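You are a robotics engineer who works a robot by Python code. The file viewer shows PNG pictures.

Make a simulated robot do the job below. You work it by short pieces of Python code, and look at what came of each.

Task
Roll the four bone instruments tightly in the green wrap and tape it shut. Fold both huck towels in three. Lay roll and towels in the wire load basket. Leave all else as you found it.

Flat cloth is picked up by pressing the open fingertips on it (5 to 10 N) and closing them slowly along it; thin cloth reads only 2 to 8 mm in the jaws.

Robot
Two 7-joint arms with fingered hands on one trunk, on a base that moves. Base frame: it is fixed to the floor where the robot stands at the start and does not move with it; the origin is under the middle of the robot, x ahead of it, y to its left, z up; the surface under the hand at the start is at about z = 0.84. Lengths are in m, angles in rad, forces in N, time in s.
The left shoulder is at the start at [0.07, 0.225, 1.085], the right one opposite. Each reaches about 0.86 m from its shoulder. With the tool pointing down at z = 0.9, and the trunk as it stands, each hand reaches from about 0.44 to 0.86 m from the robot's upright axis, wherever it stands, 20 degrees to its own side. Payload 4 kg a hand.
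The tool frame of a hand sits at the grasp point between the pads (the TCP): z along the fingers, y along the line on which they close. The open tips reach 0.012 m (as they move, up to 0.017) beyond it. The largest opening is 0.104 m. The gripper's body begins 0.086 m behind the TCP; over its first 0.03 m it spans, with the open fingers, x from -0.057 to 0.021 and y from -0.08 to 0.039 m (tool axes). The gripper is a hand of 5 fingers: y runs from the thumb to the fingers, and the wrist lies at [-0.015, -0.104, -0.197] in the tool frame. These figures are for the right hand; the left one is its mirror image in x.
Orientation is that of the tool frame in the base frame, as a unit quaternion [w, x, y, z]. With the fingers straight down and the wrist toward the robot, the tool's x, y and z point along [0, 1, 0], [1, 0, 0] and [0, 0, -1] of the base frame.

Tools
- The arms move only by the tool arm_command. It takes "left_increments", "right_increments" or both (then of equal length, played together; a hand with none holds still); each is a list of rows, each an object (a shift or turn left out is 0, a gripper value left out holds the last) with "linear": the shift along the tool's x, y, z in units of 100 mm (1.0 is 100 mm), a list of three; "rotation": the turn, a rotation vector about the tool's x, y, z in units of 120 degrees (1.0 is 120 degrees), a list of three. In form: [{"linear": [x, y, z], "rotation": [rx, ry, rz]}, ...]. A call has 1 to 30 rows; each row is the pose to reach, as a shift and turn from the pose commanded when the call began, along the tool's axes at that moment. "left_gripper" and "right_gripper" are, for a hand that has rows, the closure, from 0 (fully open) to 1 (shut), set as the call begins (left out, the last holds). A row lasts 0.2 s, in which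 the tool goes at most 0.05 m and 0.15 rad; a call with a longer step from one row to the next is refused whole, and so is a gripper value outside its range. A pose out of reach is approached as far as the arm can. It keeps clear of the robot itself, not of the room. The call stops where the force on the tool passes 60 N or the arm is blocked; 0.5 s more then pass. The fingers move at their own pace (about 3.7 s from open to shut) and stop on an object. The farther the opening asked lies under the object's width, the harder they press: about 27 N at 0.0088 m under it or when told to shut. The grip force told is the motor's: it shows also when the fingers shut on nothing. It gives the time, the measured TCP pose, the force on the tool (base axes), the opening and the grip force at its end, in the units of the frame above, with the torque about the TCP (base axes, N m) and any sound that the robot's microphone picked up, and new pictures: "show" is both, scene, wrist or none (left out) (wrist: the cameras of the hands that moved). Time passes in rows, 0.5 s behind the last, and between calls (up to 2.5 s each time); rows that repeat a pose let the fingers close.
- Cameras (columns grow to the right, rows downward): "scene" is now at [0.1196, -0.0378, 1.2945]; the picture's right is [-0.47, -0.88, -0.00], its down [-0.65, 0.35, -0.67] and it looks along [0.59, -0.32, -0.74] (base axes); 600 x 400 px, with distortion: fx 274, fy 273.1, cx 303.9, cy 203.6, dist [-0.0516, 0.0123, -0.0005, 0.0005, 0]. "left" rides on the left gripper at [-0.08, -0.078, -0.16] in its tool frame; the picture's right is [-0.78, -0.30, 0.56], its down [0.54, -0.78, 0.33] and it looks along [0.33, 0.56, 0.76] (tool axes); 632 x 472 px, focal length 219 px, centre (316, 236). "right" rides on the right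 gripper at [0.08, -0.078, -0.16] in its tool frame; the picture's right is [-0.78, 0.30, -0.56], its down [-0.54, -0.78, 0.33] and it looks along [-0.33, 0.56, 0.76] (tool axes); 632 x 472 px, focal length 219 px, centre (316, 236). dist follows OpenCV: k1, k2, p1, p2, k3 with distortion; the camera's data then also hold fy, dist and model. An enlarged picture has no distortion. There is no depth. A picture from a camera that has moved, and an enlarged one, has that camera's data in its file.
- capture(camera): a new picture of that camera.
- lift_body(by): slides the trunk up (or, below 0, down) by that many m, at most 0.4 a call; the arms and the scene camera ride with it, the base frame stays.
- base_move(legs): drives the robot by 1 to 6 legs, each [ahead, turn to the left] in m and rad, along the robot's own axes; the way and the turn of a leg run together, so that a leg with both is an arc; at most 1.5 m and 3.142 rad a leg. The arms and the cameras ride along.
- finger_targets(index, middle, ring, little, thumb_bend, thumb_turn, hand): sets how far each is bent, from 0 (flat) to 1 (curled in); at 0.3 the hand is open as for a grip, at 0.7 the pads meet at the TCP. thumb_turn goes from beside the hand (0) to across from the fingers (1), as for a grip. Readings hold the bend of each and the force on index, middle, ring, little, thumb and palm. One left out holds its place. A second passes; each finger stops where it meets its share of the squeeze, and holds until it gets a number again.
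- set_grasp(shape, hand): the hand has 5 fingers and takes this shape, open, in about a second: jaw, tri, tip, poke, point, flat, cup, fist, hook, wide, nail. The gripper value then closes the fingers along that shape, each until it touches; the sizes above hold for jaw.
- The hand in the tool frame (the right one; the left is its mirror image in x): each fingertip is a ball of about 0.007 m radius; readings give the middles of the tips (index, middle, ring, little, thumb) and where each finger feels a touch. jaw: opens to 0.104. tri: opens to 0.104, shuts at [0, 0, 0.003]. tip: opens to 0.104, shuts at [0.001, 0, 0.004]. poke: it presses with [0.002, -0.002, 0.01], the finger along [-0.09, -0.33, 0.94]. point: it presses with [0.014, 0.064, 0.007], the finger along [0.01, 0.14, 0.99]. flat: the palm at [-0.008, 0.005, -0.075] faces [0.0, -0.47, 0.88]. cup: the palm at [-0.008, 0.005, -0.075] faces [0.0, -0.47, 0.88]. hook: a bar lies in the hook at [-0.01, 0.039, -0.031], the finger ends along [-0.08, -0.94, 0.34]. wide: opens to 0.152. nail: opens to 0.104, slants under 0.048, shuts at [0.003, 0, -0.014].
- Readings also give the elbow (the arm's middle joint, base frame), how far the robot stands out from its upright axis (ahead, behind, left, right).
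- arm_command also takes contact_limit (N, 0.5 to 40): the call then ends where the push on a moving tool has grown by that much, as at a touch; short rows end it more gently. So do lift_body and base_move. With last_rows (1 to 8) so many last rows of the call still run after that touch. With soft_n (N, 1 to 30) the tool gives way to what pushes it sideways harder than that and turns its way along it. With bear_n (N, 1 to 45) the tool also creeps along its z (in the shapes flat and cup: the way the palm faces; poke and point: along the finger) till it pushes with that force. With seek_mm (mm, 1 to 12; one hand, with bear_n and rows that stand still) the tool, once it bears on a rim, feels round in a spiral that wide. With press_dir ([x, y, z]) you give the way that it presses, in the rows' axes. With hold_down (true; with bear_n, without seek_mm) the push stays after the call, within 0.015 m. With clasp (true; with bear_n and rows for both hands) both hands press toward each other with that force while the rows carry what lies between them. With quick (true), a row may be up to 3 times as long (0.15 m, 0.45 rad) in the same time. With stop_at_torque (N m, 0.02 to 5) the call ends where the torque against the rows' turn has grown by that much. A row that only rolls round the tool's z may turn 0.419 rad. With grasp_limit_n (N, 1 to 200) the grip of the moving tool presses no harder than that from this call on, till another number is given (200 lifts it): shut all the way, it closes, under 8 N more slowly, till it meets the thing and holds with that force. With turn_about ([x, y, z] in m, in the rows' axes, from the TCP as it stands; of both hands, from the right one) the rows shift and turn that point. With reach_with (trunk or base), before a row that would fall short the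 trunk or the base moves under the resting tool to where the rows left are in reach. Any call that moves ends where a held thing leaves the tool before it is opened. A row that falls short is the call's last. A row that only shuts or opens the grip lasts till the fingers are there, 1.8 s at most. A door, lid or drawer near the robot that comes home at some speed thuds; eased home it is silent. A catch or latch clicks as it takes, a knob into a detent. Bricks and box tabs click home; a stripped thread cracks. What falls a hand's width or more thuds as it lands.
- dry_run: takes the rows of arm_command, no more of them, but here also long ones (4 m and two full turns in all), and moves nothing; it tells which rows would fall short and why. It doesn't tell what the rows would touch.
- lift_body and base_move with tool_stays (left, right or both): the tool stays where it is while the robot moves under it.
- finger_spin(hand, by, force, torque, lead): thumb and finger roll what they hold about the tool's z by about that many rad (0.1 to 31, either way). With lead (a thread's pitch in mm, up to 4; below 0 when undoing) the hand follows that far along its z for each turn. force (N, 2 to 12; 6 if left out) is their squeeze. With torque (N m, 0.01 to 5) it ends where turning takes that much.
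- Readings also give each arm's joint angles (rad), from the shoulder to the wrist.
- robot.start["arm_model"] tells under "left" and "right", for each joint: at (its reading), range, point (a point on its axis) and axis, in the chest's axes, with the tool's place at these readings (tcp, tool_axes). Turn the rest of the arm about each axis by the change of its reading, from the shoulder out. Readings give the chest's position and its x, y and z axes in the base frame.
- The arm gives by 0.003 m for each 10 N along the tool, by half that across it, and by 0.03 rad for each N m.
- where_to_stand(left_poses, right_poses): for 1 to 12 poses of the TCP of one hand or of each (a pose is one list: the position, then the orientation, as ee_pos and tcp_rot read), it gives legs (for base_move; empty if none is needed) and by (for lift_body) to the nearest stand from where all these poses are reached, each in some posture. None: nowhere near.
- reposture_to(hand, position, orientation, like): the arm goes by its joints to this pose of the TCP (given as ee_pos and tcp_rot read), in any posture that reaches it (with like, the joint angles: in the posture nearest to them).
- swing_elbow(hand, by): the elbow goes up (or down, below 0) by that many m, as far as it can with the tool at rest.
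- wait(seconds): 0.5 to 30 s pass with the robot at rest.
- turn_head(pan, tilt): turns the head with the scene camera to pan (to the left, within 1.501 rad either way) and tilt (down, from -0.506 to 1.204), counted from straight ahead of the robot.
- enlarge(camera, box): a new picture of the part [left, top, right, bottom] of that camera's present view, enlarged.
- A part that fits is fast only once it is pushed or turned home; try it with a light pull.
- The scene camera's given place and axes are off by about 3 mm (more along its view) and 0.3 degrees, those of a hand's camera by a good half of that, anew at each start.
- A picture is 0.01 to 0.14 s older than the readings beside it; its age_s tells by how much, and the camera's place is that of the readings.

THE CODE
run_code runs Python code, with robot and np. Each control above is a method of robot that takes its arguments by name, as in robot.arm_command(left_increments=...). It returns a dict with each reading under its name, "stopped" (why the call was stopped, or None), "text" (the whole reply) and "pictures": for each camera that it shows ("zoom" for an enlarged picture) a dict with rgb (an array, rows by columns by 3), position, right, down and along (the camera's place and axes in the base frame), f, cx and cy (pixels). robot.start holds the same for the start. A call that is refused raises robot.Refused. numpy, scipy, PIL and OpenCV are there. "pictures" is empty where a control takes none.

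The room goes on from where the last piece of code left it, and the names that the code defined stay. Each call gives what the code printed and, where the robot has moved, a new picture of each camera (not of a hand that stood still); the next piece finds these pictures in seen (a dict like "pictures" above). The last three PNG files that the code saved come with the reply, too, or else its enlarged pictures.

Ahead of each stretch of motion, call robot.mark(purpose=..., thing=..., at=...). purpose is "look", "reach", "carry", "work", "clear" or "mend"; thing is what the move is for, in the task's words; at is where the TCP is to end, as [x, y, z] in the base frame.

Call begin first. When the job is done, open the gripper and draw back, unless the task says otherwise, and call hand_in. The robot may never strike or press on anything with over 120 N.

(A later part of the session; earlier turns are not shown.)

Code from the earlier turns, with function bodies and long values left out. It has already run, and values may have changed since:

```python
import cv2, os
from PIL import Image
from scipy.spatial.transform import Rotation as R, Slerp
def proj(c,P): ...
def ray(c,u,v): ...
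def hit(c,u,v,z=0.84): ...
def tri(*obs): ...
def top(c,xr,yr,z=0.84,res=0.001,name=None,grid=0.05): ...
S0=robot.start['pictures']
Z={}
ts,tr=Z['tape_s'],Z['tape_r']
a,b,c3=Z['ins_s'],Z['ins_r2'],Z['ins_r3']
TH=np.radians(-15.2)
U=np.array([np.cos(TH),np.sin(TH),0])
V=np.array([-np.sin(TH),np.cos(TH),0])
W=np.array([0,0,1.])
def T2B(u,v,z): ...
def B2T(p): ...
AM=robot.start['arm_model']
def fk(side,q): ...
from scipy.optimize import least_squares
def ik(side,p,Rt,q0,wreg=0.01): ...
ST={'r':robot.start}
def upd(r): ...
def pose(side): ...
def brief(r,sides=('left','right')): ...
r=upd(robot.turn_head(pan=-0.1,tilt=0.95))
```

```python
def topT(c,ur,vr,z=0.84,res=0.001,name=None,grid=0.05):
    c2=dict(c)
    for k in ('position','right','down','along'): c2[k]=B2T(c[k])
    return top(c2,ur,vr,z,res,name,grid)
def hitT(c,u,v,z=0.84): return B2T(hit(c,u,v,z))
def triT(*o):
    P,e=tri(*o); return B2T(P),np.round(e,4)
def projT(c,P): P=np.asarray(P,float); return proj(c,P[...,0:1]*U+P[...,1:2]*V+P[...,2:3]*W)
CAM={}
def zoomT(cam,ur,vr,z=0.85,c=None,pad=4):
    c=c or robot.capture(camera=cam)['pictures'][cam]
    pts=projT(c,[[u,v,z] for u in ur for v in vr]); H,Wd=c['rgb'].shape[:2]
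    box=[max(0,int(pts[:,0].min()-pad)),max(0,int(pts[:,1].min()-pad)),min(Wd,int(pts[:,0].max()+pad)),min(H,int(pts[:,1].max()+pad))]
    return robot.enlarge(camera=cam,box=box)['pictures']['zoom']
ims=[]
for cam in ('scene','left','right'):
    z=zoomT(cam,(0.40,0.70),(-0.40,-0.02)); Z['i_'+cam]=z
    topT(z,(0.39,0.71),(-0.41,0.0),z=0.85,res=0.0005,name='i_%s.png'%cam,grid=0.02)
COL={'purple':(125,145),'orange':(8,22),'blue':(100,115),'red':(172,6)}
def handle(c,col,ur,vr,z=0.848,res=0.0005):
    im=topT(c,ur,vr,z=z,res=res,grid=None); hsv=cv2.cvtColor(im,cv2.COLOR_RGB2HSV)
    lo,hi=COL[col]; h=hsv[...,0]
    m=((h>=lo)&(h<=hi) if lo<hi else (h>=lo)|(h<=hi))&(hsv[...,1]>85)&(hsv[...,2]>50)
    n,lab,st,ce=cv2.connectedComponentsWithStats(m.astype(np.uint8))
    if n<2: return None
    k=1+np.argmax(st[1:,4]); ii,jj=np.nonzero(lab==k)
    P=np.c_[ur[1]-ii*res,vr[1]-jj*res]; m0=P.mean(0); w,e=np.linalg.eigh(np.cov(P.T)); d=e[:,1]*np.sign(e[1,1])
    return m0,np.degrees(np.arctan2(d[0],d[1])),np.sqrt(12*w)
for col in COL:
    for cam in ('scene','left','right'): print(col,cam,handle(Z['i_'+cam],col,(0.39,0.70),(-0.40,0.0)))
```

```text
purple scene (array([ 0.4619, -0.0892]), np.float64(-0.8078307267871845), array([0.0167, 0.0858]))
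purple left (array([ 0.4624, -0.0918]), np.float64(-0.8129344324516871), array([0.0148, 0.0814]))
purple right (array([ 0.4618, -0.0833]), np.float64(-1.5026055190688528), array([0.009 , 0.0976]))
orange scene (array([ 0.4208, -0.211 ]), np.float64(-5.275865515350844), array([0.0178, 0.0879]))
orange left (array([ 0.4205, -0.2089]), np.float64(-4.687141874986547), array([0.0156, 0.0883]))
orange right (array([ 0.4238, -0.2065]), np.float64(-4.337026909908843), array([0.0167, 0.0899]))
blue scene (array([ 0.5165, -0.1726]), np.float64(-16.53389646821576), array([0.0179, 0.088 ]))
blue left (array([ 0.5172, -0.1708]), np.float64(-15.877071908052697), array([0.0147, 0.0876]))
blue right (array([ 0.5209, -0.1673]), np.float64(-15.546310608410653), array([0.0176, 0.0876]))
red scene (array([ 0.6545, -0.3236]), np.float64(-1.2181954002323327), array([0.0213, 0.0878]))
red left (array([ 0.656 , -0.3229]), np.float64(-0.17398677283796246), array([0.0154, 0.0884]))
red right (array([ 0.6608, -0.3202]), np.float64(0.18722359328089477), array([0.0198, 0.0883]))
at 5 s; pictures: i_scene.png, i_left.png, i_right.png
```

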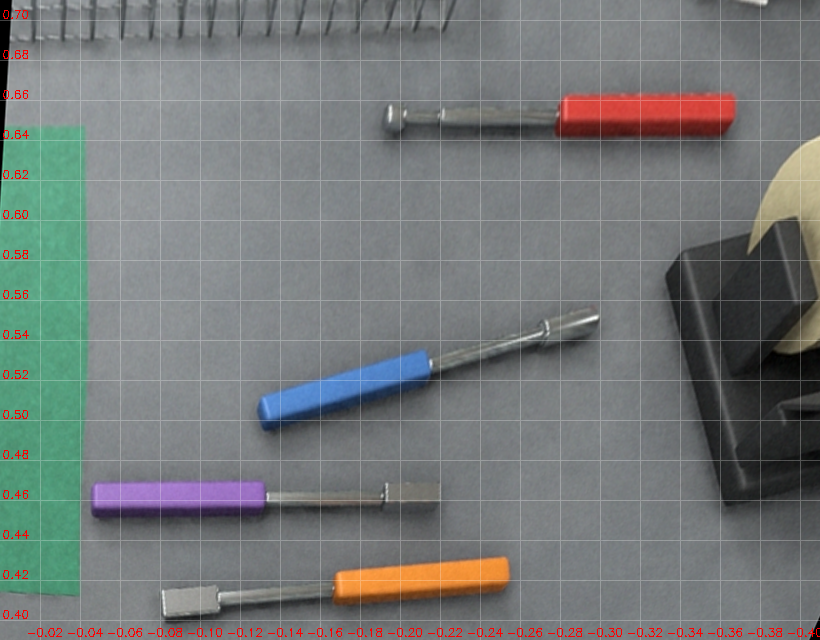

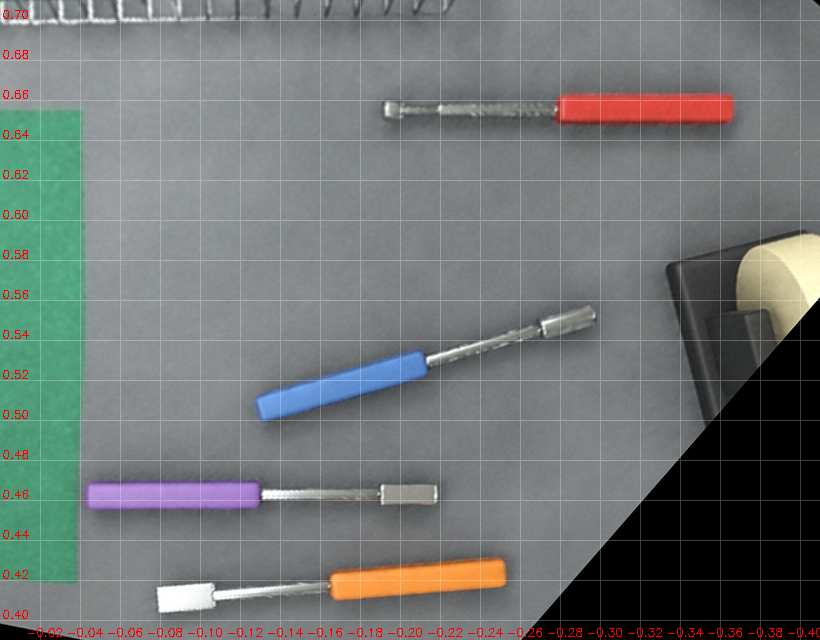

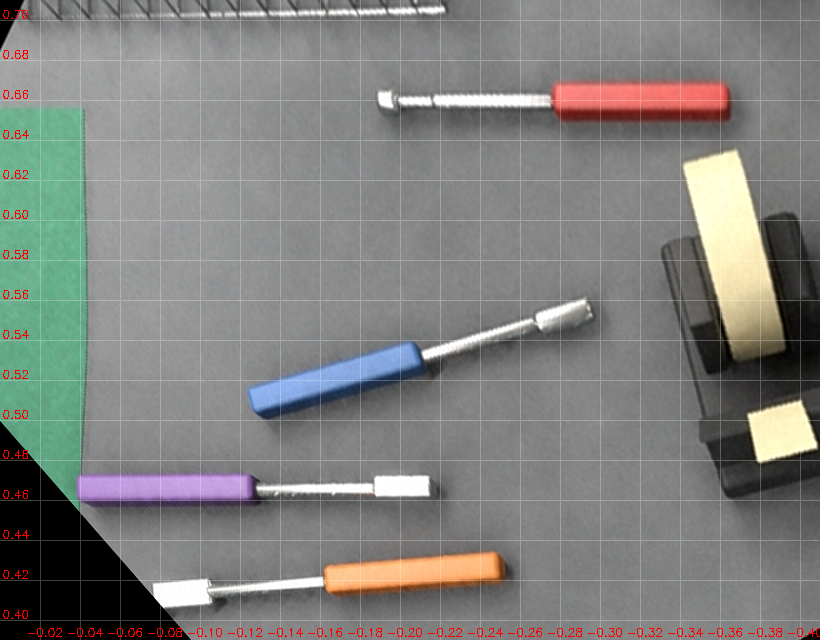

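```python
R0=R.from_matrix(np.c_[V,U,-W])
def ori(yaw=0,pitch=0,tilt=0):
    # yaw about world z (deg, left +); pitch about tool x (+: fingers point forward); tilt about tool y (+: wrist leans to the left)
    Rp=R.from_rotvec(-V*np.radians(pitch)); Rt=R.from_rotvec(-U*np.radians(tilt)); Ry=R.from_rotvec(W*np.radians(yaw))
    return Ry*Rp*Rt*R0
CMD={s:pose(s) for s in ('left','right')}
def sync(*sides):
    for s in sides or ('left','right'): CMD[s]=pose(s)
def P(u,v,z): return T2B(u,v,z)
def curve(start,wps,blend=0.04,n=400):
    # polyline with rounded corners -> dense poses
    ps=[start[0]]+[np.asarray(w[0],float) for w in wps]; rs=[start[1]]+[w[1] for w in wps]
    L=[max(np.linalg.norm(ps[i+1]-ps[i]),(rs[i].inv()*rs[i+1]).magnitude()/3,1e-5) for i in range(len(wps))]
    s=np.r_[0,np.cumsum(L)]; t=np.linspace(0,s[-1],n)
    pp=np.stack([np.interp(t,s,np.array(ps)[:,k]) for k in range(3)],1)
    rr=Slerp(s,R.concatenate(rs))(np.clip(t,0,s[-1]))
    for i in range(1,len(wps)):
        b=min(blend,L[i-1]*0.5,L[i]*0.5)
        if b<1e-4: continue
        m=(t>s[i]-b)&(t<s[i]+b); x=((t[m]-s[i]+b)/(2*b))[:,None]
        A=ps[i]+(ps[i-1]-ps[i])*b/L[i-1]; B=ps[i]+(ps[i+1]-ps[i])*b/L[i]
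        pp[m]=(1-x)**2*A+2*x*(1-x)*ps[i]+x*x*B
    return pp,rr,s[-1]
def ease(n):
    if n<4: return np.arange(1,n+1)/n
    w=np.ones(n); w[0]=0.55; w[-1]=0.4; w[-2]=0.8
    return np.cumsum(w)/w.sum()
def torows(side,poses):
    p0,r0=CMD[side]
    return [dict(linear=[float(x) for x in r0.inv().apply(p-p0)/0.1],rotation=[float(x) for x in (r0.inv()*r).as_rotvec()/np.radians(120)]) for p,r in poses]
def okstep(side,poses,step,rstep):
    q=[CMD[side]]+poses
    return all(np.linalg.norm(q[i+1][0]-q[i][0])<=step and (q[i][1].inv()*q[i+1][1]).magnitude()<=rstep for i in range(len(poses)))
def plan(step=0.045,rstep=0.14,blend=0.04,nmin=1,**w):
    cs={s:curve(CMD[s],w[s],blend) for s in w if w[s] is not None}
    for n in range(nmin,200):
        idx=np.round(ease(n)*399).astype(int)
        out={s:[(c[0][i],c[1][int(i)]) for i in idx] for s,c in cs.items()}
        if all(okstep(s,out[s],step,rstep) for s in out): return out
LOG=[]
def play(ps,lg=None,rg=None,hold=0,quiet=False,**kw):
    ps={s:list(v)+[v[-1]]*hold for s,v in ps.items()}
    n=len(next(iter(ps.values()))); k=int(np.ceil(n/30)); cuts=np.linspace(0,n,k+1).round().astype(int)
    for a,b in zip(cuts[:-1],cuts[1:]):
        args={s+'_increments':torows(s,v[a:b]) for s,v in ps.items()}
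        if lg is not None and a==0: args['left_gripper']=float(lg)
        if rg is not None and a==0: args['right_gripper']=float(rg)
        r=upd(robot.arm_command(**args,**kw)); LOG.append(r['text'])
        for s,v in ps.items():
            e=np.linalg.norm(pose(s)[0]-v[b-1][0]); er=(pose(s)[1].inv()*v[b-1][1]).magnitude()
            if r['stopped'] or 'bear_n' in kw or 'soft_n' in kw or 'reach_with' in kw: CMD[s]=pose(s)
            elif e>0.008 or er>0.06: print('!! off',s,round(e,4),round(er,3)); print(r['text'][-500:]); CMD[s]=pose(s)
            else: CMD[s]=v[b-1]
        if r['stopped']: break
    if not quiet: brief(r,list(ps))
    return r
def go(left=None,right=None,step=0.045,rstep=0.14,blend=0.04,nmin=1,**kw):
    return play(plan(step=step,rstep=rstep,blend=blend,nmin=nmin,left=left,right=right),**kw)
def still(*sides,n=1,**kw): return play({s:[CMD[s]]*n for s in sides},**kw)
def dry(left=None,right=None,full=False):
    ps=plan(left=left,right=right); n=len(next(iter(ps.values())))
    idx=np.unique(np.linspace(0,n-1,min(n,30)).round().astype(int))
    r=robot.dry_run(**{s+'_increments':torows(s,[v[i] for i in idx]) for s,v in ps.items()})
    print(n,'rows:',r['text']); return r
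def gv(w): return float(np.clip(1-w/0.104,0,1))
print(ori(0,30,0).as_matrix().T@np.c_[U,V,W]); print(ori(0,0,20).as_matrix().T@np.c_[U,V,W])
INS={'purple':(0.463,-0.087,0,+1),'orange':(0.4215,-0.209,-4.7,-1),'blue':(0.518,-0.171,-16,+1),'red':(0.657,-0.322,-0.2,-1)}
def gp(col,off=0.022):
    u,v,a,sg=INS[col]; a=np.radians(a); return u-sg*off*np.sin(a), v-sg*off*np.cos(a), -np.degrees(a)
for c_ in INS: print(c_,gp(c_))
u,v,yw=gp('orange',0.028)
dry(right=[(P(0.42,-0.24,1.08),ori(yw)),(P(u,v,0.93),ori(yw)),(P(u,v,0.85),ori(yw)),(P(u,v,0.9),ori(yw)),(P(0.5,0.068,0.9),ori()),(P(0.5,0.068,0.85),ori())])
```

```text
[[ 0.     1.     0.   ]
 [ 0.866 -0.     0.5  ]
 [ 0.5    0.    -0.866]]
[[ 0.      0.9397 -0.342 ]
 [ 1.     -0.      0.    ]
 [-0.     -0.342  -0.9397]]
purple (np.float64(0.463), np.float64(-0.10899999999999999), np.float64(-0.0))
orange (np.float64(0.4196973528101391), np.float64(-0.18707397749000318), np.float64(4.7))
blue (np.float64(0.524064021827974), np.float64(-0.19214775731064304), np.float64(16.0))
red (np.float64(0.6569232056688651), np.float64(-0.30000013403152864), np.float64(0.2))
23 rows: right hand would fall short: row 14, 16, 17, 18, 19, 20, 21, 22, 23 (row 14: joint 1, 2 at its end (1 is at the shoulder); short by 0.027 m and 0.0 rad; another posture of the arm reaches the last pose; with reach_with the robot looks for a place from which the rows are in reach)
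right fingertips at the last pose, as now bent (base frame): [[0.558, -0.074, 0.848], [0.555, -0.091, 0.847], [0.55, -0.107, 0.851], [0.544, -0.121, 0.87], [0.444, -0.049, 0.849]]
at 5 s; pictures: scene
```

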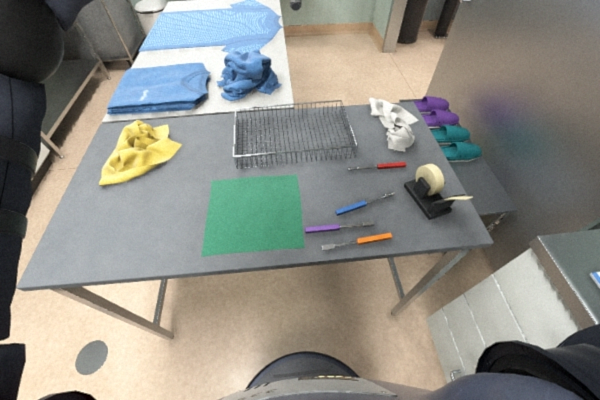

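```python
def chest():
    r=ST['r']; return np.array(r['chest position']), np.array(r['chest axes']).T
def ikB(side,p,rot,q0,dz=0,wreg=0.01):
    c,A=chest(); return ik(side,A.T@(p-c-dz*W),A.T@rot.as_matrix(),np.array(q0,float),wreg)
def elbowT(side,q,dz=0):
    c,A=chest(); return B2T(c+dz*W+A@fk(side,q)[2][3])
def margin(side,q):
    rg=np.array(AM[side]['range']); return np.minimum(q-rg[:,0],rg[:,1]-q)
def sols(side,p,rot,n=40,dz=0):
    rg=np.array(AM[side]['range']); rng=np.random.default_rng(0); out=[]
    for i in range(n):
        q,e,er=ikB(side,p,rot,rng.uniform(rg[:,0],rg[:,1]),dz,wreg=0.001)
        if e<0.002 and er<0.01: out.append(q)
    out.sort(key=lambda q:(np.sign(q[5]),elbowT(side,q)[2]))
    for q in out: print(np.round(q,2),'elbow',elbowT(side,q,dz).round(2),'m',margin(side,q).min().round(2))
print('pick'); sols('right',P(0.42,-0.18,0.95),ori(4))
print('place'); sols('right',P(0.5,0.07,0.86),ori())
print('left'); sols('left',P(0.5,0.15,0.86),ori(),n=25)
```

```text
pick
[ 0.14  0.29 -0.24  2.42  0.17 -1.84  0.35] elbow [ 0.13 -0.31  0.92] m 0.09
[ 0.08 -0.31  0.05  2.42 -0.2  -1.83 -0.32] elbow [ 0.12 -0.12  0.92] m 0.09
[ 0.09 -0.37  0.07  2.42 -0.24 -1.82 -0.38] elbow [ 0.12 -0.11  0.93] m 0.03
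[ 0.42  0.79 -0.65  2.42  0.46 -1.66  0.91] elbow [ 0.18 -0.45  1.02] m 0.09
[ 0.67  0.95 -0.95  2.42  0.53 -1.54  1.12] elbow [ 0.21 -0.48  1.08] m 0.09
[ 0.85  1.01 -1.16  2.42  0.57 -1.48  1.23] elbow [ 0.22 -0.5   1.12] m 0.09
[ 1.01  1.04 -1.33  2.42  0.58 -1.43  1.3 ] elbow [ 0.23 -0.5   1.14] m 0.09
[ 1.24  1.05 -1.58  2.42  0.6  -1.36  1.4 ] elbow [ 0.24 -0.5   1.17] m 0.09
[ 1.34  1.05 -1.69  2.42  0.61 -1.33  1.45] elbow [ 0.25 -0.5   1.19] m 0.09
[ 1.98  0.84 -2.41  2.42  0.6  -1.08  1.84] elbow [ 0.29 -0.46  1.31] m 0.09
[-1.12  2.33  0.68  2.42  0.59 -1.05  1.88] elbow [ 0.29 -0.46  1.32] m 0.03
[-1.12  2.33  0.68  2.42  0.59 -1.05  1.88] elbow [ 0.29 -0.46  1.32] m 0.03
[-0.95  2.54  0.45  2.42  0.52 -0.91  2.14] elbow [ 0.3  -0.41  1.38] m 0.03
[-0.95  2.54  0.45  2.42  0.52 -0.91  2.14] elbow [ 0.3  -0.41  1.38] m 0.03
[ 0.3   0.65 -0.49  2.42 -2.76  1.73 -2.4 ] elbow [ 0.16 -0.42  0.98] m 0.09
[ 0.38  0.76 -0.61  2.42 -2.7   1.68 -2.27] elbow [ 0.18 -0.44  1.01] m 0.09
[ 0.79  0.99 -1.08  2.42 -2.59  1.5  -1.95] elbow [ 0.21 -0.49  1.1 ] m 0.09
[ 0.94  1.03 -1.25  2.42 -2.57  1.45 -1.87] elbow [ 0.22 -0.5   1.13] m 0.09
[ 1.18  1.05 -1.52  2.42 -2.54  1.38 -1.76] elbow [ 0.24 -0.5   1.17] m 0.09
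[ 1.65  1.   -2.03  2.42 -2.53  1.23 -1.54] elbow [ 0.26 -0.49  1.24] m 0.09
[ 1.71  0.98 -2.1   2.42 -2.53  1.2  -1.5 ] elbow [ 0.27 -0.49  1.25] m 0.09
place
[ 0.28 -0.28 -0.65  1.64 -0.43 -1.5   0.59] elbow [ 0.17 -0.12  0.94] m 0.13
[ 0.33 -0.22 -0.71  1.64 -0.37 -1.53  0.66] elbow [ 0.19 -0.14  0.94] m 0.18
[ 0.21 -0.37 -0.56  1.64 -0.52 -1.45  0.49] elbow [ 0.15 -0.1   0.94] m 0.04
[ 0.21 -0.37 -0.56  1.64 -0.53 -1.45  0.49] elbow [ 0.15 -0.1   0.94] m 0.03
[ 0.21 -0.37 -0.55  1.64 -0.53 -1.45  0.48] elbow [ 0.15 -0.1   0.94] m 0.03
[ 0.53 -0.04 -0.95  1.64 -0.12 -1.6   0.94] elbow [ 0.25 -0.2   0.96] m 0.36
[ 0.75  0.08 -1.21  1.64  0.13 -1.6   1.22] elbow [ 0.3  -0.24  1.  ] m 0.41
[ 0.99  0.14 -1.48  1.64  0.36 -1.54  1.46] elbow [ 0.35 -0.25  1.06] m 0.47
[ 1.11  0.14 -1.61  1.64  0.46 -1.49  1.57] elbow [ 0.36 -0.25  1.09] m 0.52
[ 1.27  0.12 -1.79  1.64  0.59 -1.41  1.72] elbow [ 0.38 -0.25  1.13] m 0.52
[ 1.31  0.11 -1.83  1.64  0.62 -1.38  1.76] elbow [ 0.39 -0.24  1.14] m 0.51
[ 1.38  0.09 -1.92  1.64  0.68 -1.33  1.83] elbow [ 0.39 -0.24  1.17] m 0.49
[ 1.85 -0.25 -2.47  1.64  1.02 -0.87  2.28] elbow [ 0.38 -0.13  1.31] m 0.09
[ 1.89 -0.32 -2.54  1.64  1.05 -0.8   2.33] elbow [ 0.37 -0.11  1.32] m 0.03
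[ 0.23 -0.34 -0.58  1.64  2.64  1.47 -2.62] elbow [ 0.16 -0.11  0.94] m 0.06
[ 0.94  0.13 -1.42  1.64 -2.83  1.56 -1.73] elbow [ 0.34 -0.25  1.04] m 0.03
[ 0.98  0.14 -1.47  1.64 -2.79  1.54 -1.69] elbow [ 0.35 -0.25  1.05] m 0.07
[ 1.42  0.07 -1.97  1.64 -2.43  1.3  -1.28] elbow [ 0.4  -0.23  1.18] m 0.43
[ 1.44  0.07 -1.98  1.64 -2.42  1.29 -1.27] elbow [ 0.4  -0.23  1.18] m 0.44
[ 1.47  0.05 -2.02  1.64 -2.4   1.27 -1.24] elbow [ 0.4  -0.22  1.19] m 0.45
[ 1.66 -0.07 -2.24  1.64 -2.26  1.09 -1.06] elbow [ 0.4  -0.19  1.25] m 0.32
[ 1.89 -0.32 -2.54  1.64 -2.09  0.8  -0.81] elbow [ 0.37 -0.11  1.32] m 0.03
left
[ 0.12  0.04 -0.22  2.02 -0.08 -1.5   0.22] elbow [0.13 0.23 0.91] m 0.44
[ 0.09 -0.33  0.04  2.02 -0.26 -1.43 -0.17] elbow [0.12 0.12 0.93] m 0.07
[ 0.09 -0.37  0.06  2.02 -0.28 -1.42 -0.21] elbow [0.12 0.11 0.93] m 0.03
[ 0.73  0.75 -1.16  2.02  0.37 -1.35  1.17] elbow [0.25 0.44 1.05] m 0.5
[ 1.68  0.61 -2.33  2.02  0.53 -0.99  1.93] elbow [0.35 0.4  1.25] m 0.23
[ 1.82  0.47 -2.54  2.02  0.52 -0.89  2.15] elbow [0.36 0.36 1.29] m 0.03
[ 0.56  0.68 -0.95  2.02 -2.83  1.4  -2.12] elbow [0.22 0.42 1.02] m 0.03
[ 0.56  0.68 -0.95  2.02 -2.83  1.4  -2.12] elbow [0.22 0.42 1.02] m 0.03
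[ 0.72  0.75 -1.15  2.02 -2.78  1.35 -1.98] elbow [0.24 0.44 1.05] m 0.09
[ 1.03  0.8  -1.53  2.02 -2.7   1.26 -1.75] elbow [0.28 0.45 1.11] m 0.16
[ 1.09  0.81 -1.6   2.02 -2.69  1.24 -1.71] elbow [0.29 0.45 1.12] m 0.18
[ 1.39  0.76 -1.96  2.02 -2.64  1.13 -1.49] elbow [0.32 0.44 1.18] m 0.22
at 5 s; pictures: none, as the robot has not moved
```

```python
def simpath(side,q1,n=11):
    q0=np.array(ST['r'][side+'_joint angles']); c,A=chest()
    for s in np.linspace(0,1,n):
        q=q0+(q1-q0)*s; p,Rm,pts=fk(side,q)
        print(round(s,1),'tcp',B2T(c+A@p).round(2),'z',B2T(A@Rm[:,2]).round(2),'wrist',B2T(c+A@pts[5]).round(2),'elbow',B2T(c+A@pts[3]).round(2))
u,v,yw=gp('orange',0.028)
for zz in (0.95,1.0):
  for q0 in ([0.85,1.0,-1.16,2.3,0.57,-1.48,1.23],[0.5,0.9,-0.7,2.3,0.5,-1.6,0.9]):
    q1,e,er=ikB('right',P(u+0.01,v-0.01,zz),ori(yw),q0); print(zz,q1,e,er); simpath('right',q1,7)
```

```text
0.95 [ 0.8581  1.0466 -1.1432  2.3941  0.5949 -1.4182  1.1835] 2.1944724020835276e-06 1.7683803439451216e-05
0.0 tcp [ 0.34 -0.53  1.25] z [ 0. -0. -1.] wrist [ 0.24 -0.54  1.45] elbow [ 0.04 -0.55  1.21]
0.2 tcp [ 0.37 -0.52  1.17] z [-0.09  0.04 -1.  ] wrist [ 0.28 -0.53  1.38] elbow [ 0.04 -0.55  1.18]
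0.3 tcp [ 0.39 -0.49  1.1 ] z [-0.14  0.06 -0.99] wrist [ 0.32 -0.49  1.31] elbow [ 0.06 -0.55  1.15]
0.5 tcp [ 0.42 -0.43  1.04] z [-0.15  0.06 -0.99] wrist [ 0.35 -0.43  1.25] elbow [ 0.09 -0.54  1.13]
0.7 tcp [ 0.44 -0.35  1.  ] z [-0.13  0.04 -0.99] wrist [ 0.36 -0.35  1.2 ] elbow [ 0.12 -0.53  1.11]
0.8 tcp [ 0.45 -0.26  0.97] z [-0.07  0.02 -1.  ] wrist [ 0.36 -0.28  1.17] elbow [ 0.17 -0.51  1.11]
1.0 tcp [ 0.43 -0.19  0.95] z [ 0. -0. -1.] wrist [ 0.33 -0.21  1.15] elbow [ 0.21 -0.5   1.12]
0.95 [ 0.4732  0.8758 -0.6935  2.3942  0.5209 -1.5735  0.9355] 1.452901785307059e-06 8.867105878832797e-06
0.0 tcp [ 0.34 -0.53  1.25] z [ 0. -0. -1.] wrist [ 0.24 -0.54  1.45] elbow [ 0.04 -0.55  1.21]
0.2 tcp [ 0.35 -0.53  1.17] z [-0.11  0.02 -0.99] wrist [ 0.27 -0.53  1.38] elbow [ 0.03 -0.55  1.18]
0.3 tcp [ 0.37 -0.51  1.09] z [-0.18  0.03 -0.98] wrist [ 0.3  -0.51  1.3 ] elbow [ 0.04 -0.54  1.14]
0.5 tcp [ 0.39 -0.46  1.02] z [-0.21  0.04 -0.98] wrist [ 0.33 -0.46  1.24] elbow [ 0.06 -0.53  1.1 ]
0.7 tcp [ 0.41 -0.39  0.98] z [-0.19  0.02 -0.98] wrist [ 0.35 -0.38  1.19] elbow [ 0.09 -0.51  1.07]
0.8 tcp [ 0.43 -0.29  0.95] z [-0.11  0.   -0.99] wrist [ 0.35 -0.3   1.16] elbow [ 0.13 -0.49  1.05]
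1.0 tcp [ 0.43 -0.19  0.95] z [ 0. -0. -1.] wrist [ 0.33 -0.21  1.15] elbow [ 0.18 -0.47  1.04]
1.0 [ 0.9659  1.0439 -1.062   2.4345  0.7588 -1.521   1.1625] 5.310000456083964e-06 2.984288683070837e-05
0.0 tcp [ 0.34 -0.53  1.25] z [ 0. -0. -1.] wrist [ 0.24 -0.54  1.45] elbow [ 0.04 -0.55  1.21]
0.2 tcp [ 0.36 -0.51  1.18] z [-0.08  0.05 -1.  ] wrist [ 0.27 -0.52  1.39] elbow [ 0.04 -0.55  1.18]
0.3 tcp [ 0.39 -0.48  1.12] z [-0.13  0.08 -0.99] wrist [ 0.31 -0.49  1.33] elbow [ 0.06 -0.55  1.15]
0.5 tcp [ 0.42 -0.42  1.07] z [-0.14  0.09 -0.99] wrist [ 0.34 -0.43  1.28] elbow [ 0.09 -0.54  1.13]
0.7 tcp [ 0.44 -0.34  1.03] z [-0.12  0.08 -0.99] wrist [ 0.36 -0.35  1.24] elbow [ 0.13 -0.53  1.11]
0.8 tcp [ 0.44 -0.26  1.01] z [-0.07  0.05 -1.  ] wrist [ 0.35 -0.28  1.22] elbow [ 0.18 -0.51  1.12]
1.0 tcp [ 0.43 -0.19  1.  ] z [ 0. -0. -1.] wrist [ 0.33 -0.21  1.2 ] elbow [ 0.22 -0.5   1.14]
1.0 [ 0.6004  0.8533 -0.6331  2.4345  0.6605 -1.7168  0.9356] 5.384391863300155e-06 2.642150237851801e-05
0.0 tcp [ 0.34 -0.53  1.25] z [ 0. -0. -1.] wrist [ 0.24 -0.54  1.45] elbow [ 0.04 -0.55  1.21]
0.2 tcp [ 0.35 -0.53  1.18] z [-0.1   0.03 -0.99] wrist [ 0.26 -0.53  1.38] elbow [ 0.03 -0.55  1.18]
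0.3 tcp [ 0.36 -0.5   1.1 ] z [-0.17  0.06 -0.98] wrist [ 0.29 -0.51  1.32] elbow [ 0.04 -0.54  1.14]
0.5 tcp [ 0.38 -0.45  1.05] z [-0.2   0.07 -0.98] wrist [ 0.32 -0.45  1.26] elbow [ 0.06 -0.53  1.1 ]
0.7 tcp [ 0.41 -0.37  1.01] z [-0.18  0.06 -0.98] wrist [ 0.34 -0.38  1.22] elbow [ 0.1  -0.51  1.07]
0.8 tcp [ 0.43 -0.28  1.  ] z [-0.12  0.03 -0.99] wrist [ 0.35 -0.3   1.2 ] elbow [ 0.15 -0.49  1.06]
1.0 tcp [ 0.43 -0.19  1.  ] z [ 0. -0. -1.] wrist [ 0.33 -0.21  1.2 ] elbow [ 0.21 -0.47  1.06]
at 5 s; pictures: none, as the robot has not moved
```

```python
def quat(r): x,y,z,w=r.as_quat(); return [float(w),float(x),float(y),float(z)]
u,v,yw=gp('orange',0.028)
robot.mark(purpose='reach',thing='orange bone instrument',at=list(P(u,v,0.852)))
q1,_,_=ikB('right',P(u+0.01,v-0.01,1.0),ori(yw),[0.85,1.0,-1.16,2.3,0.57,-1.48,1.23])
r=upd(robot.reposture_to(hand='right',position=[float(x) for x in P(u+0.01,v-0.01,1.0)],orientation=quat(ori(yw)),like=[float(x) for x in q1])); brief(r); sync()
r=go(right=[(P(u,v,0.93),ori(yw)),(P(u,v,0.878),ori(yw))],step=0.018,rg=gv(0.036),show='both'); print(r['text'])
c=r['pictures']['right']; print(handle(c,'orange',(0.39,0.5),(-0.3,-0.1)),handle(c,'purple',(0.39,0.5),(-0.2,0)))
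topT(c,(0.37,0.55),(-0.3,0.0),z=0.85,res=0.0005,name='a.png',grid=0.02)
```

```text
t 10.4 stopped None
  left T [ 0.6095 -0.0397  1.3077] F [-0.3, -0.1, 1.2] w 0.1036 g 0.1 ff [0.0, 0.0, 0.0, 0.1, 0.1, 0.1] q [1.943, 0.04, -1.236, 1.08, 1.175, -1.716, 0.967]
  right T [ 0.4292 -0.1911  1.0003] F [-1.6, -1.6, -0.6] w 0.1036 g 0.1 ff [0.0, 0.1, 0.1, 0.0, 0.0, 0.1] q [0.937, 1.038, -1.028, 2.436, 0.757, -1.531, 1.15]
t 12.5 stopped None
  right T [ 0.4195 -0.1816  0.8778] F [-2.0, -0.9, 0.1] w 0.0352 g 0.1 ff [0.0, 0.0, 0.0, 0.0, 0.0, 0.1] q [0.663, 0.986, -1.192, 2.313, 0.354, -1.333, 1.211]
time: 12.5
left_ee_pos: [0.5779, -0.198, 1.3077]
left_tcp_rot: [-0.001, 0.794, 0.607, -0.001]
left_contact_force: [-0.1, -0.1, 1.4]
left_moment: [0.01, -0.05, 0.01]
left_grip_width: 0.1036
left_gripper_force: 0.1
left_shape: jaw
left_bend: [0.3, 0.3, 0.3, 0.3, 0.3, 0.97]
left_finger forces: [0.0, 0.0, 0.1, 0.0, 0.1, 0.1]
left_fingertips: [[-0.006, 0.0582, 0.0026], [0.0116, 0.0595, 0.004], [0.028, 0.0593, -0.0003], [0.0431, 0.0565, -0.0189], [0.0, -0.059, 0.0017]]
left_joint angles: [1.943, 0.04, -1.236, 1.08, 1.175, -1.716, 0.967]
left_elbow: [0.42, 0.112, 1.361]
right_ee_pos: [0.3572, -0.2852, 0.8778]
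right_tcp_rot: [0.0, 0.769, 0.639, -0.003]
right_contact_force: [-2.0, -0.9, 0.1]
right_moment: [-0.16, -0.47, 0.03]
right_grip_width: 0.0352
right_gripper_force: 0.1
right_shape: jaw
right_bend: [0.56, 0.56, 0.56, 0.56, 0.56, 1.0]
right_finger forces: [0.0, 0.0, 0.0, 0.0, 0.0, 0.1]
right_fingertips: [[0.006, 0.0251, 0.004], [-0.01, 0.0245, 0.0035], [-0.0272, 0.0246, 0.0], [-0.042, 0.0281, -0.0119], [-0.0008, -0.026, 0.0032]]
right_joint angles: [0.663, 0.986, -1.192, 2.313, 0.354, -1.333, 1.211]
right_elbow: [0.061, -0.525, 1.083]
right joints allow a turn about the tool's z of: [1.571, -4.363]
trunk travel left (down, up): [-0.73, 0.21]
robot x, y, heading: [-0.0006, 0.0019, -0.265]
stands out: [0.69, 0.27, 0.31, 0.56]
chest position: [0.0001, -0.0002, 1.2346]
chest axes: [[0.9646, -0.2638, -0.0001], [0.2638, 0.9646, 0.0001], [0.0001, -0.0002, 1.0]]
head pan, tilt: [-0.101, 0.948]
(array([ 0.4191, -0.2857]), np.float64(-21.650776211202118), array([0.0153, 0.032 ])) (array([ 0.4623, -0.096 ]), np.float64(-5.334234434776443), array([0.0146, 0.0831]))
at 13 s; pictures: scene, right, a.png
```

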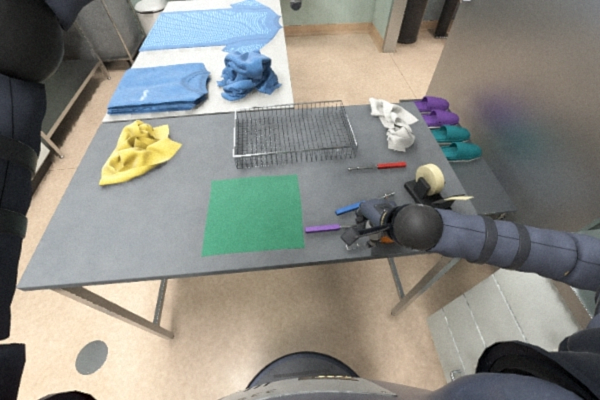

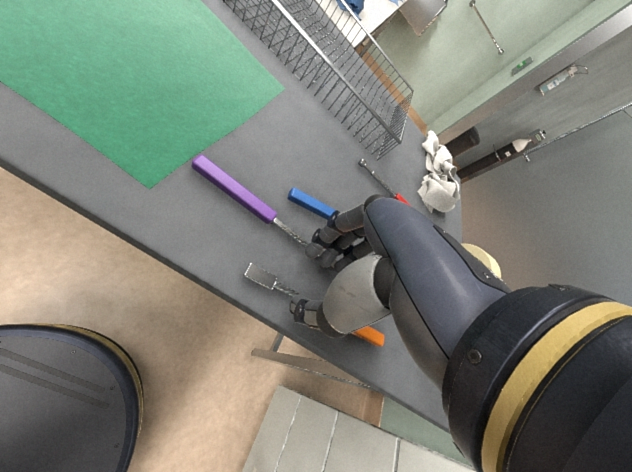

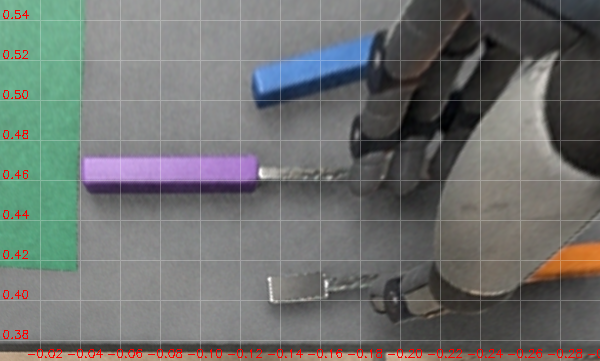

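```python
for cam in ('scene','left','right'):
    z=zoomT(cam,(0.37,0.56),(-0.36,-0.02)); Z['j_'+cam]=z
    Image.fromarray(z['rgb']).save('j_%s.png'%cam)
print([l for l in LOG[-1].split('\n') if 'sound' in l or 'hear' in l])
print(ST['r'].keys())
```

```text
[]
dict_keys(['stopped', 'text', 'time', 'left_ee_pos', 'left_tcp_rot', 'left_contact_force', 'left_moment', 'left_grip_width', 'left_gripper_force', 'left_shape', 'left_bend', 'left_finger forces', 'left_fingertips', 'left_joint angles', 'left_elbow', 'right_ee_pos', 'right_tcp_rot', 'right_contact_force', 'right_moment', 'right_grip_width', 'right_gripper_force', 'right_shape', 'right_bend', 'right_finger forces', 'right_fingertips', 'right_joint angles', 'right_elbow', "right joints allow a turn about the tool's z of", 'trunk travel left (down, up)', 'robot x, y, heading', 'stands out', 'chest position', 'chest axes', 'head pan, tilt', 'pictures'])
at 13 s; pictures: j_scene.png, j_left.png, j_right.png
```

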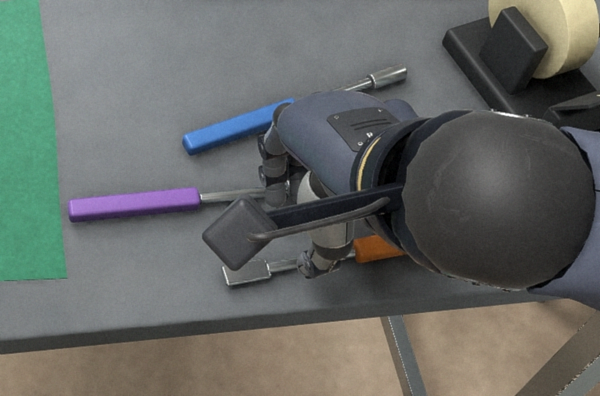

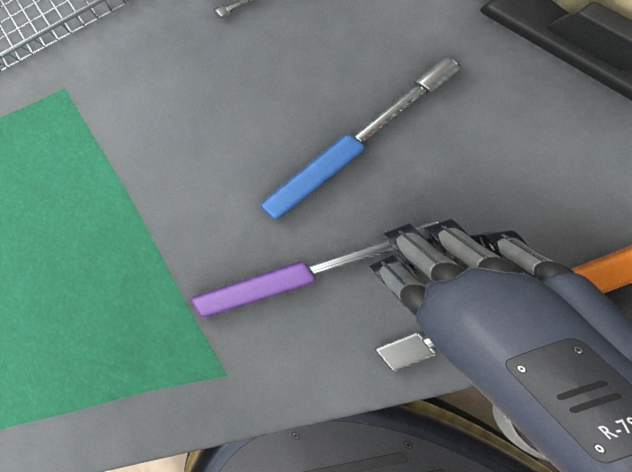

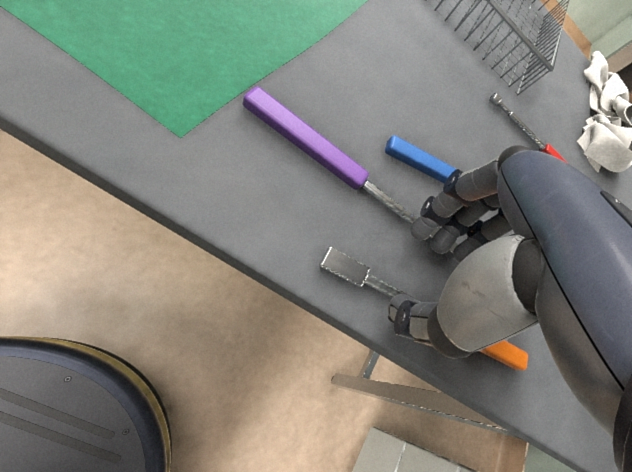

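```python
a,b,c=Z['j_scene'],Z['j_left'],Z['j_right']
print('head tip',hitT(a,225,277,0.849),hitT(b,383,360,0.849),hitT(c,325,256,0.849))
print('neck',hitT(a,357,248,0.851),'butt',hitT(c,524,358,0.85))
print('purple butt',hitT(a,70,208,0.851),hitT(b,197,305,0.851),hitT(c,251,94,0.851))
print('purple butt tri',triT((a,70,208),(b,197,305),(c,251,94)))
print('wrap corner',triT((a,67,279),(b,226,376),(c,182,137)))
topT(a,(0.37,0.56),(-0.36,-0.02),z=0.85,res=0.0005,name='a.png',grid=0.02)
topT(b,(0.37,0.56),(-0.36,-0.02),z=0.85,res=0.0005,name='b.png',grid=0.02)
topT(c,(0.37,0.56),(-0.36,-0.02),z=0.85,res=0.0005,name='c.png',grid=0.02)
```

```text
head tip [ 0.403  -0.1384  0.849 ] [ 0.4047 -0.1354  0.849 ] [ 0.4051 -0.1351  0.849 ]
neck [ 0.4134 -0.2254  0.851 ] butt [ 0.4243 -0.3071  0.85  ]
purple butt [ 0.4614 -0.0469  0.851 ] [ 0.4636 -0.0453  0.851 ] [ 0.4628 -0.0432  0.851 ]
purple butt tri (array([ 0.4625, -0.0452,  0.8511]), array([0.002 , 0.0011, 0.0019]))
wrap corner (array([ 0.4163, -0.0378,  0.8447]), array([0.003 , 0.0017, 0.0016]))
at 13 s; pictures: a.png, b.png, c.png
```

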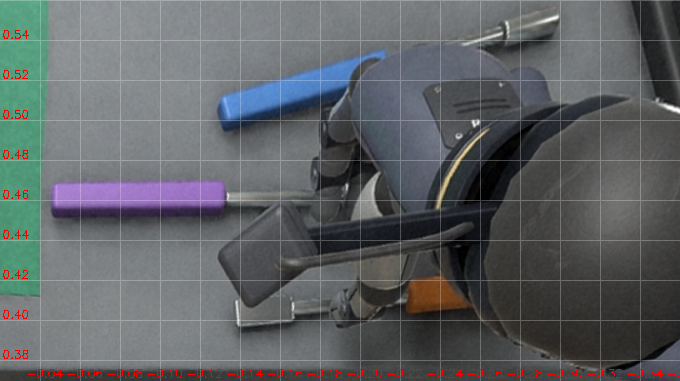

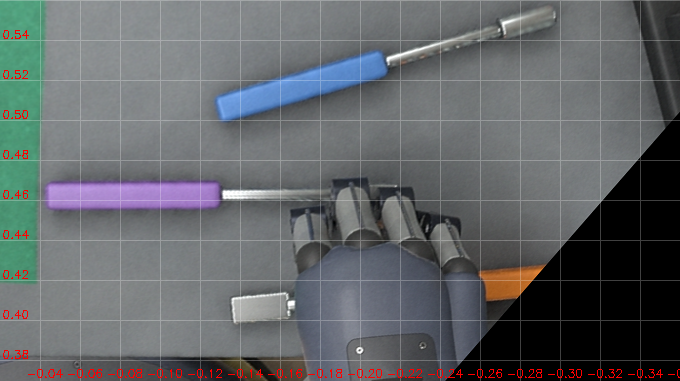

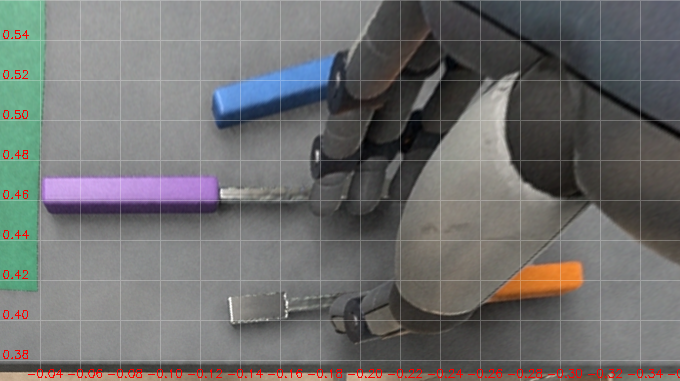

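```python
INS['orange']=(0.419,-0.2655,-6.1,-1)
u,v,yw=gp('orange',0.028)
robot.mark(purpose='reach',thing='orange bone instrument',at=list(P(u,v,0.852)))
r=go(right=[(P(u,v,0.874),ori(yw)),(P(u,v,0.860),ori(yw))],step=0.025,blend=0.01)
r=go(right=[(P(u,v,0.843),ori(yw))],step=0.003,contact_limit=5,show='wrist'); print(r['text'])
topT(r['pictures']['right'],(0.37,0.56),(-0.36,-0.02),z=0.85,res=0.0005,name='c.png',grid=0.02)
```

```text
t 13.7 stopped None
  right T [ 0.4159 -0.2382  0.8593] F [-1.3, -0.7, -0.6] w 0.0352 g 0.1 ff [0.0, 0.1, 0.0, 0.0, 0.0, 0.0] q [0.616, 1.178, -1.203, 2.278, 0.365, -1.087, 1.182]
t 15.2 stopped stopped in row 5 (right hand): the force on the tool changed by as much as was asked; the commanded pose now lies on the row's line, as far along as the tool got
  right T [ 0.4164 -0.2382  0.8525] F [-3.0, 0.4, 0.7] w 0.0356 g 0.1 ff [0.3, 0.1, 0.0, 0.0, 0.0, 0.0] q [0.6, 1.171, -1.206, 2.264, 0.346, -1.077, 1.187]
time: 15.2
left_ee_pos: [0.5781, -0.198, 1.3075]
left_tcp_rot: [-0.001, 0.794, 0.607, -0.001]
left_contact_force: [-0.8, -0.2, 0.4]
left_moment: [0.07, -0.11, 0.06]
left_grip_width: 0.1036
left_gripper_force: 0.1
left_shape: jaw
left_bend: [0.3, 0.3, 0.3, 0.3, 0.3, 0.97]
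left_finger forces: [0.0, 0.0, 0.0, 0.1, 0.1, 0.0]
left_fingertips: [[-0.006, 0.0582, 0.0026], [0.0116, 0.0595, 0.004], [0.028, 0.0593, -0.0003], [0.0431, 0.0565, -0.0189], [0.0, -0.059, 0.0017]]
left_joint angles: [1.941, 0.04, -1.236, 1.084, 1.173, -1.716, 0.969]
left_elbow: [0.42, 0.113, 1.361]
right_ee_pos: [0.3394, -0.339, 0.8525]
right_tcp_rot: [0.001, 0.762, 0.647, -0.003]
right_contact_force: [-3.0, 0.4, 0.7]
right_moment: [-0.16, -0.61, -0.2]
right_grip_width: 0.0356
right_gripper_force: 0.1
right_shape: jaw
right_bend: [0.56, 0.56, 0.56, 0.56, 0.56, 1.0]
right_finger forces: [0.3, 0.1, 0.0, 0.0, 0.0, 0.0]
right_fingertips: [[0.006, 0.0251, 0.004], [-0.01, 0.0245, 0.0035], [-0.0272, 0.0246, 0.0], [-0.042, 0.0281, -0.0119], [-0.0008, -0.026, 0.0032]]
right_touch: [[0.0101, 0.025, 0.0124], -, -, -, -]
right_joint angles: [0.6, 1.171, -1.206, 2.264, 0.346, -1.077, 1.187]
right_elbow: [0.015, -0.545, 1.119]
right joints allow a turn about the tool's z of: [1.047, -4.189]
trunk travel left (down, up): [-0.73, 0.21]
robot x, y, heading: [-0.0006, 0.0019, -0.265]
stands out: [0.69, 0.27, 0.31, 0.59]
chest position: [0.0002, -0.0003, 1.2353]
chest axes: [[0.9646, -0.2638, -0.0002], [0.2638, 0.9646, 0.0002], [0.0002, -0.0002, 1.0]]
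head pan, tilt: [-0.101, 0.948]
stopped in row 5 (right hand): the force on the tool changed by as much as was asked; the commanded pose now lies on the row's line, as far along as the tool got
at 15 s; pictures: scene, right, c.png
```

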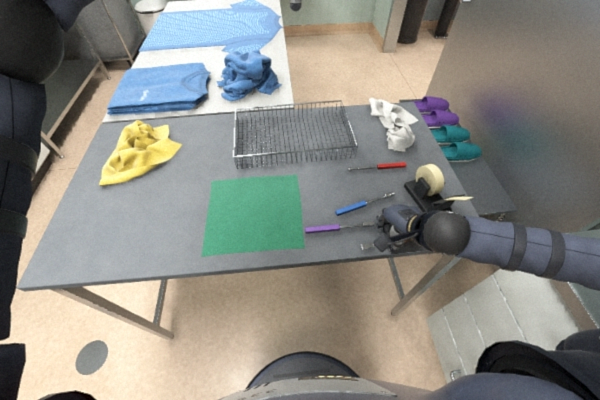

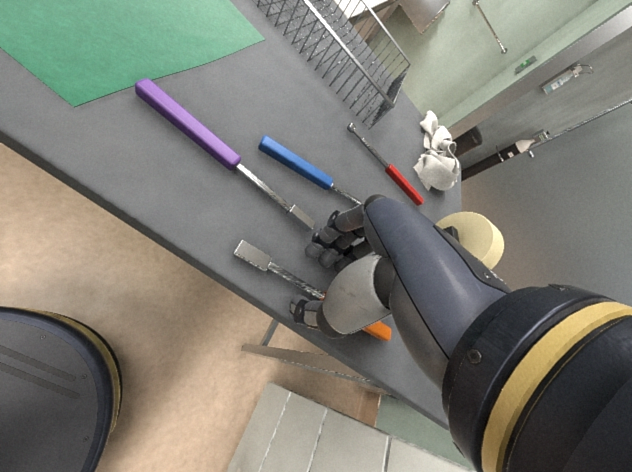

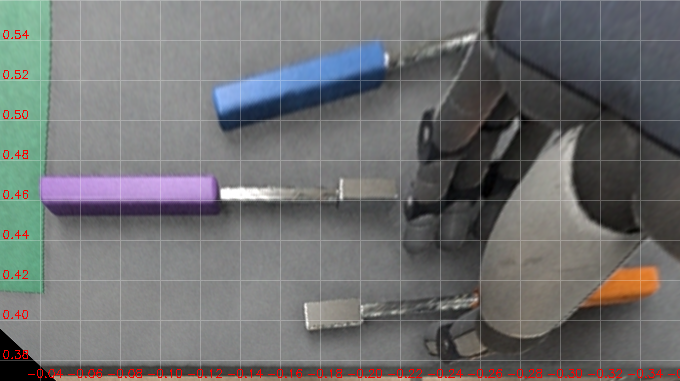

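```python
z1=zoomT('right',(0.37,0.5),(-0.38,-0.12)); 
r=upd(robot.wait(seconds=0.5)); brief(r,['right'])
z2=zoomT('right',(0.37,0.5),(-0.38,-0.12)); z3=zoomT('scene',(0.37,0.56),(-0.42,-0.1))
a=topT(z1,(0.37,0.48),(-0.38,-0.12),z=0.85,res=0.0004,grid=0.02); b=topT(z2,(0.37,0.48),(-0.38,-0.12),z=0.85,res=0.0004,grid=0.02)
Image.fromarray(np.vstack([a,b])).save('a.png'); Image.fromarray(z3['rgb']).save('b.png'); Image.fromarray(z2['rgb']).save('c.png')
```

```text
t 15.8 stopped None
  right T [ 0.4162 -0.2382  0.8525] F [-2.6, 0.5, 0.8] w 0.0356 g 0.1 ff [0.4, 0.0, 0.1, 0.1, 0.0, 0.0] q [0.6, 1.171, -1.206, 2.264, 0.346, -1.077, 1.187]
at 16 s; pictures: scene, a.png, b.png, c.png
```

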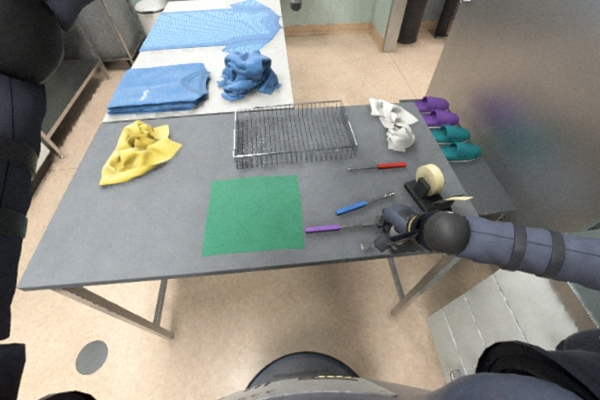

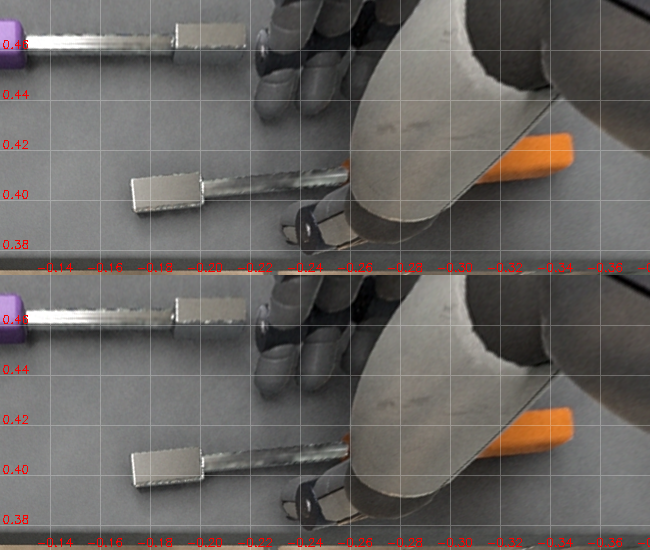

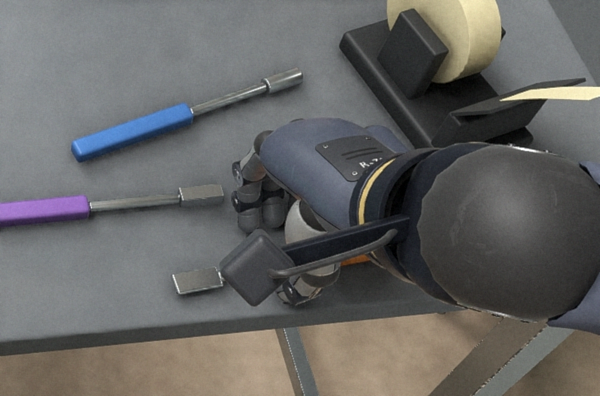

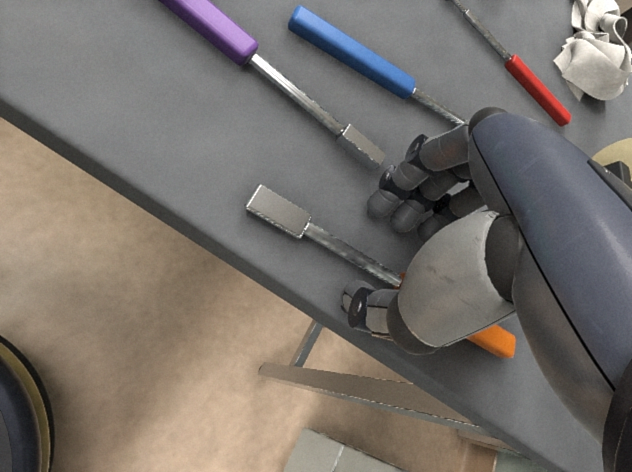

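```python
ZC=0.8525
robot.mark(purpose='mend',thing='orange bone instrument',at=list(P(0.413,-0.273,0.854)))
r=go(right=[(P(0.415,-0.25,0.857),ori(5.5)),(P(0.413,-0.273,0.854),ori(5.5))],step=0.015,blend=0.01,rg=gv(0.028))
c=robot.capture(camera='right')['pictures']['right']
a=topT(c,(0.37,0.48),(-0.42,-0.12),z=0.85,res=0.0004,grid=0.02,name='a.png')
r=still('right',n=1,rg=1.0,grasp_limit_n=12,show='wrist'); print(r['right_fingertips'],r.get('right_touch'))
```

```text
t 16.8 stopped None
  right T [ 0.4127 -0.273   0.8538] F [-0.1, 2.0, -1.7] w 0.0268 g 0.1 ff [0.0, 0.1, 0.0, 0.0, 0.1, 0.1] q [0.576, 1.288, -1.19, 2.251, 0.38, -0.944, 1.171]
t 18.7 stopped None
  right T [ 0.413  -0.2726  0.8547] F [0.4, 2.2, -0.4] w 0.008 g 12.1 ff [7.1, 2.5, 2.2, 0.1, 10.9, 0.0] q [0.578, 1.288, -1.19, 2.253, 0.382, -0.944, 1.169]
[[0.005, 0.0104, 0.0035], [-0.0111, 0.0105, 0.0034], [-0.0272, 0.0059, -0.0001], [-0.0429, 0.0081, -0.0126], [0.0006, -0.0114, 0.0017]] [[0.0064, 0.0063, 0.0055], [-0.0095, 0.0064, 0.0033], [-0.0258, 0.001, 0.0005], None, [0.0003, -0.0054, 0.0025]]
at 19 s; pictures: scene, right, a.png
```

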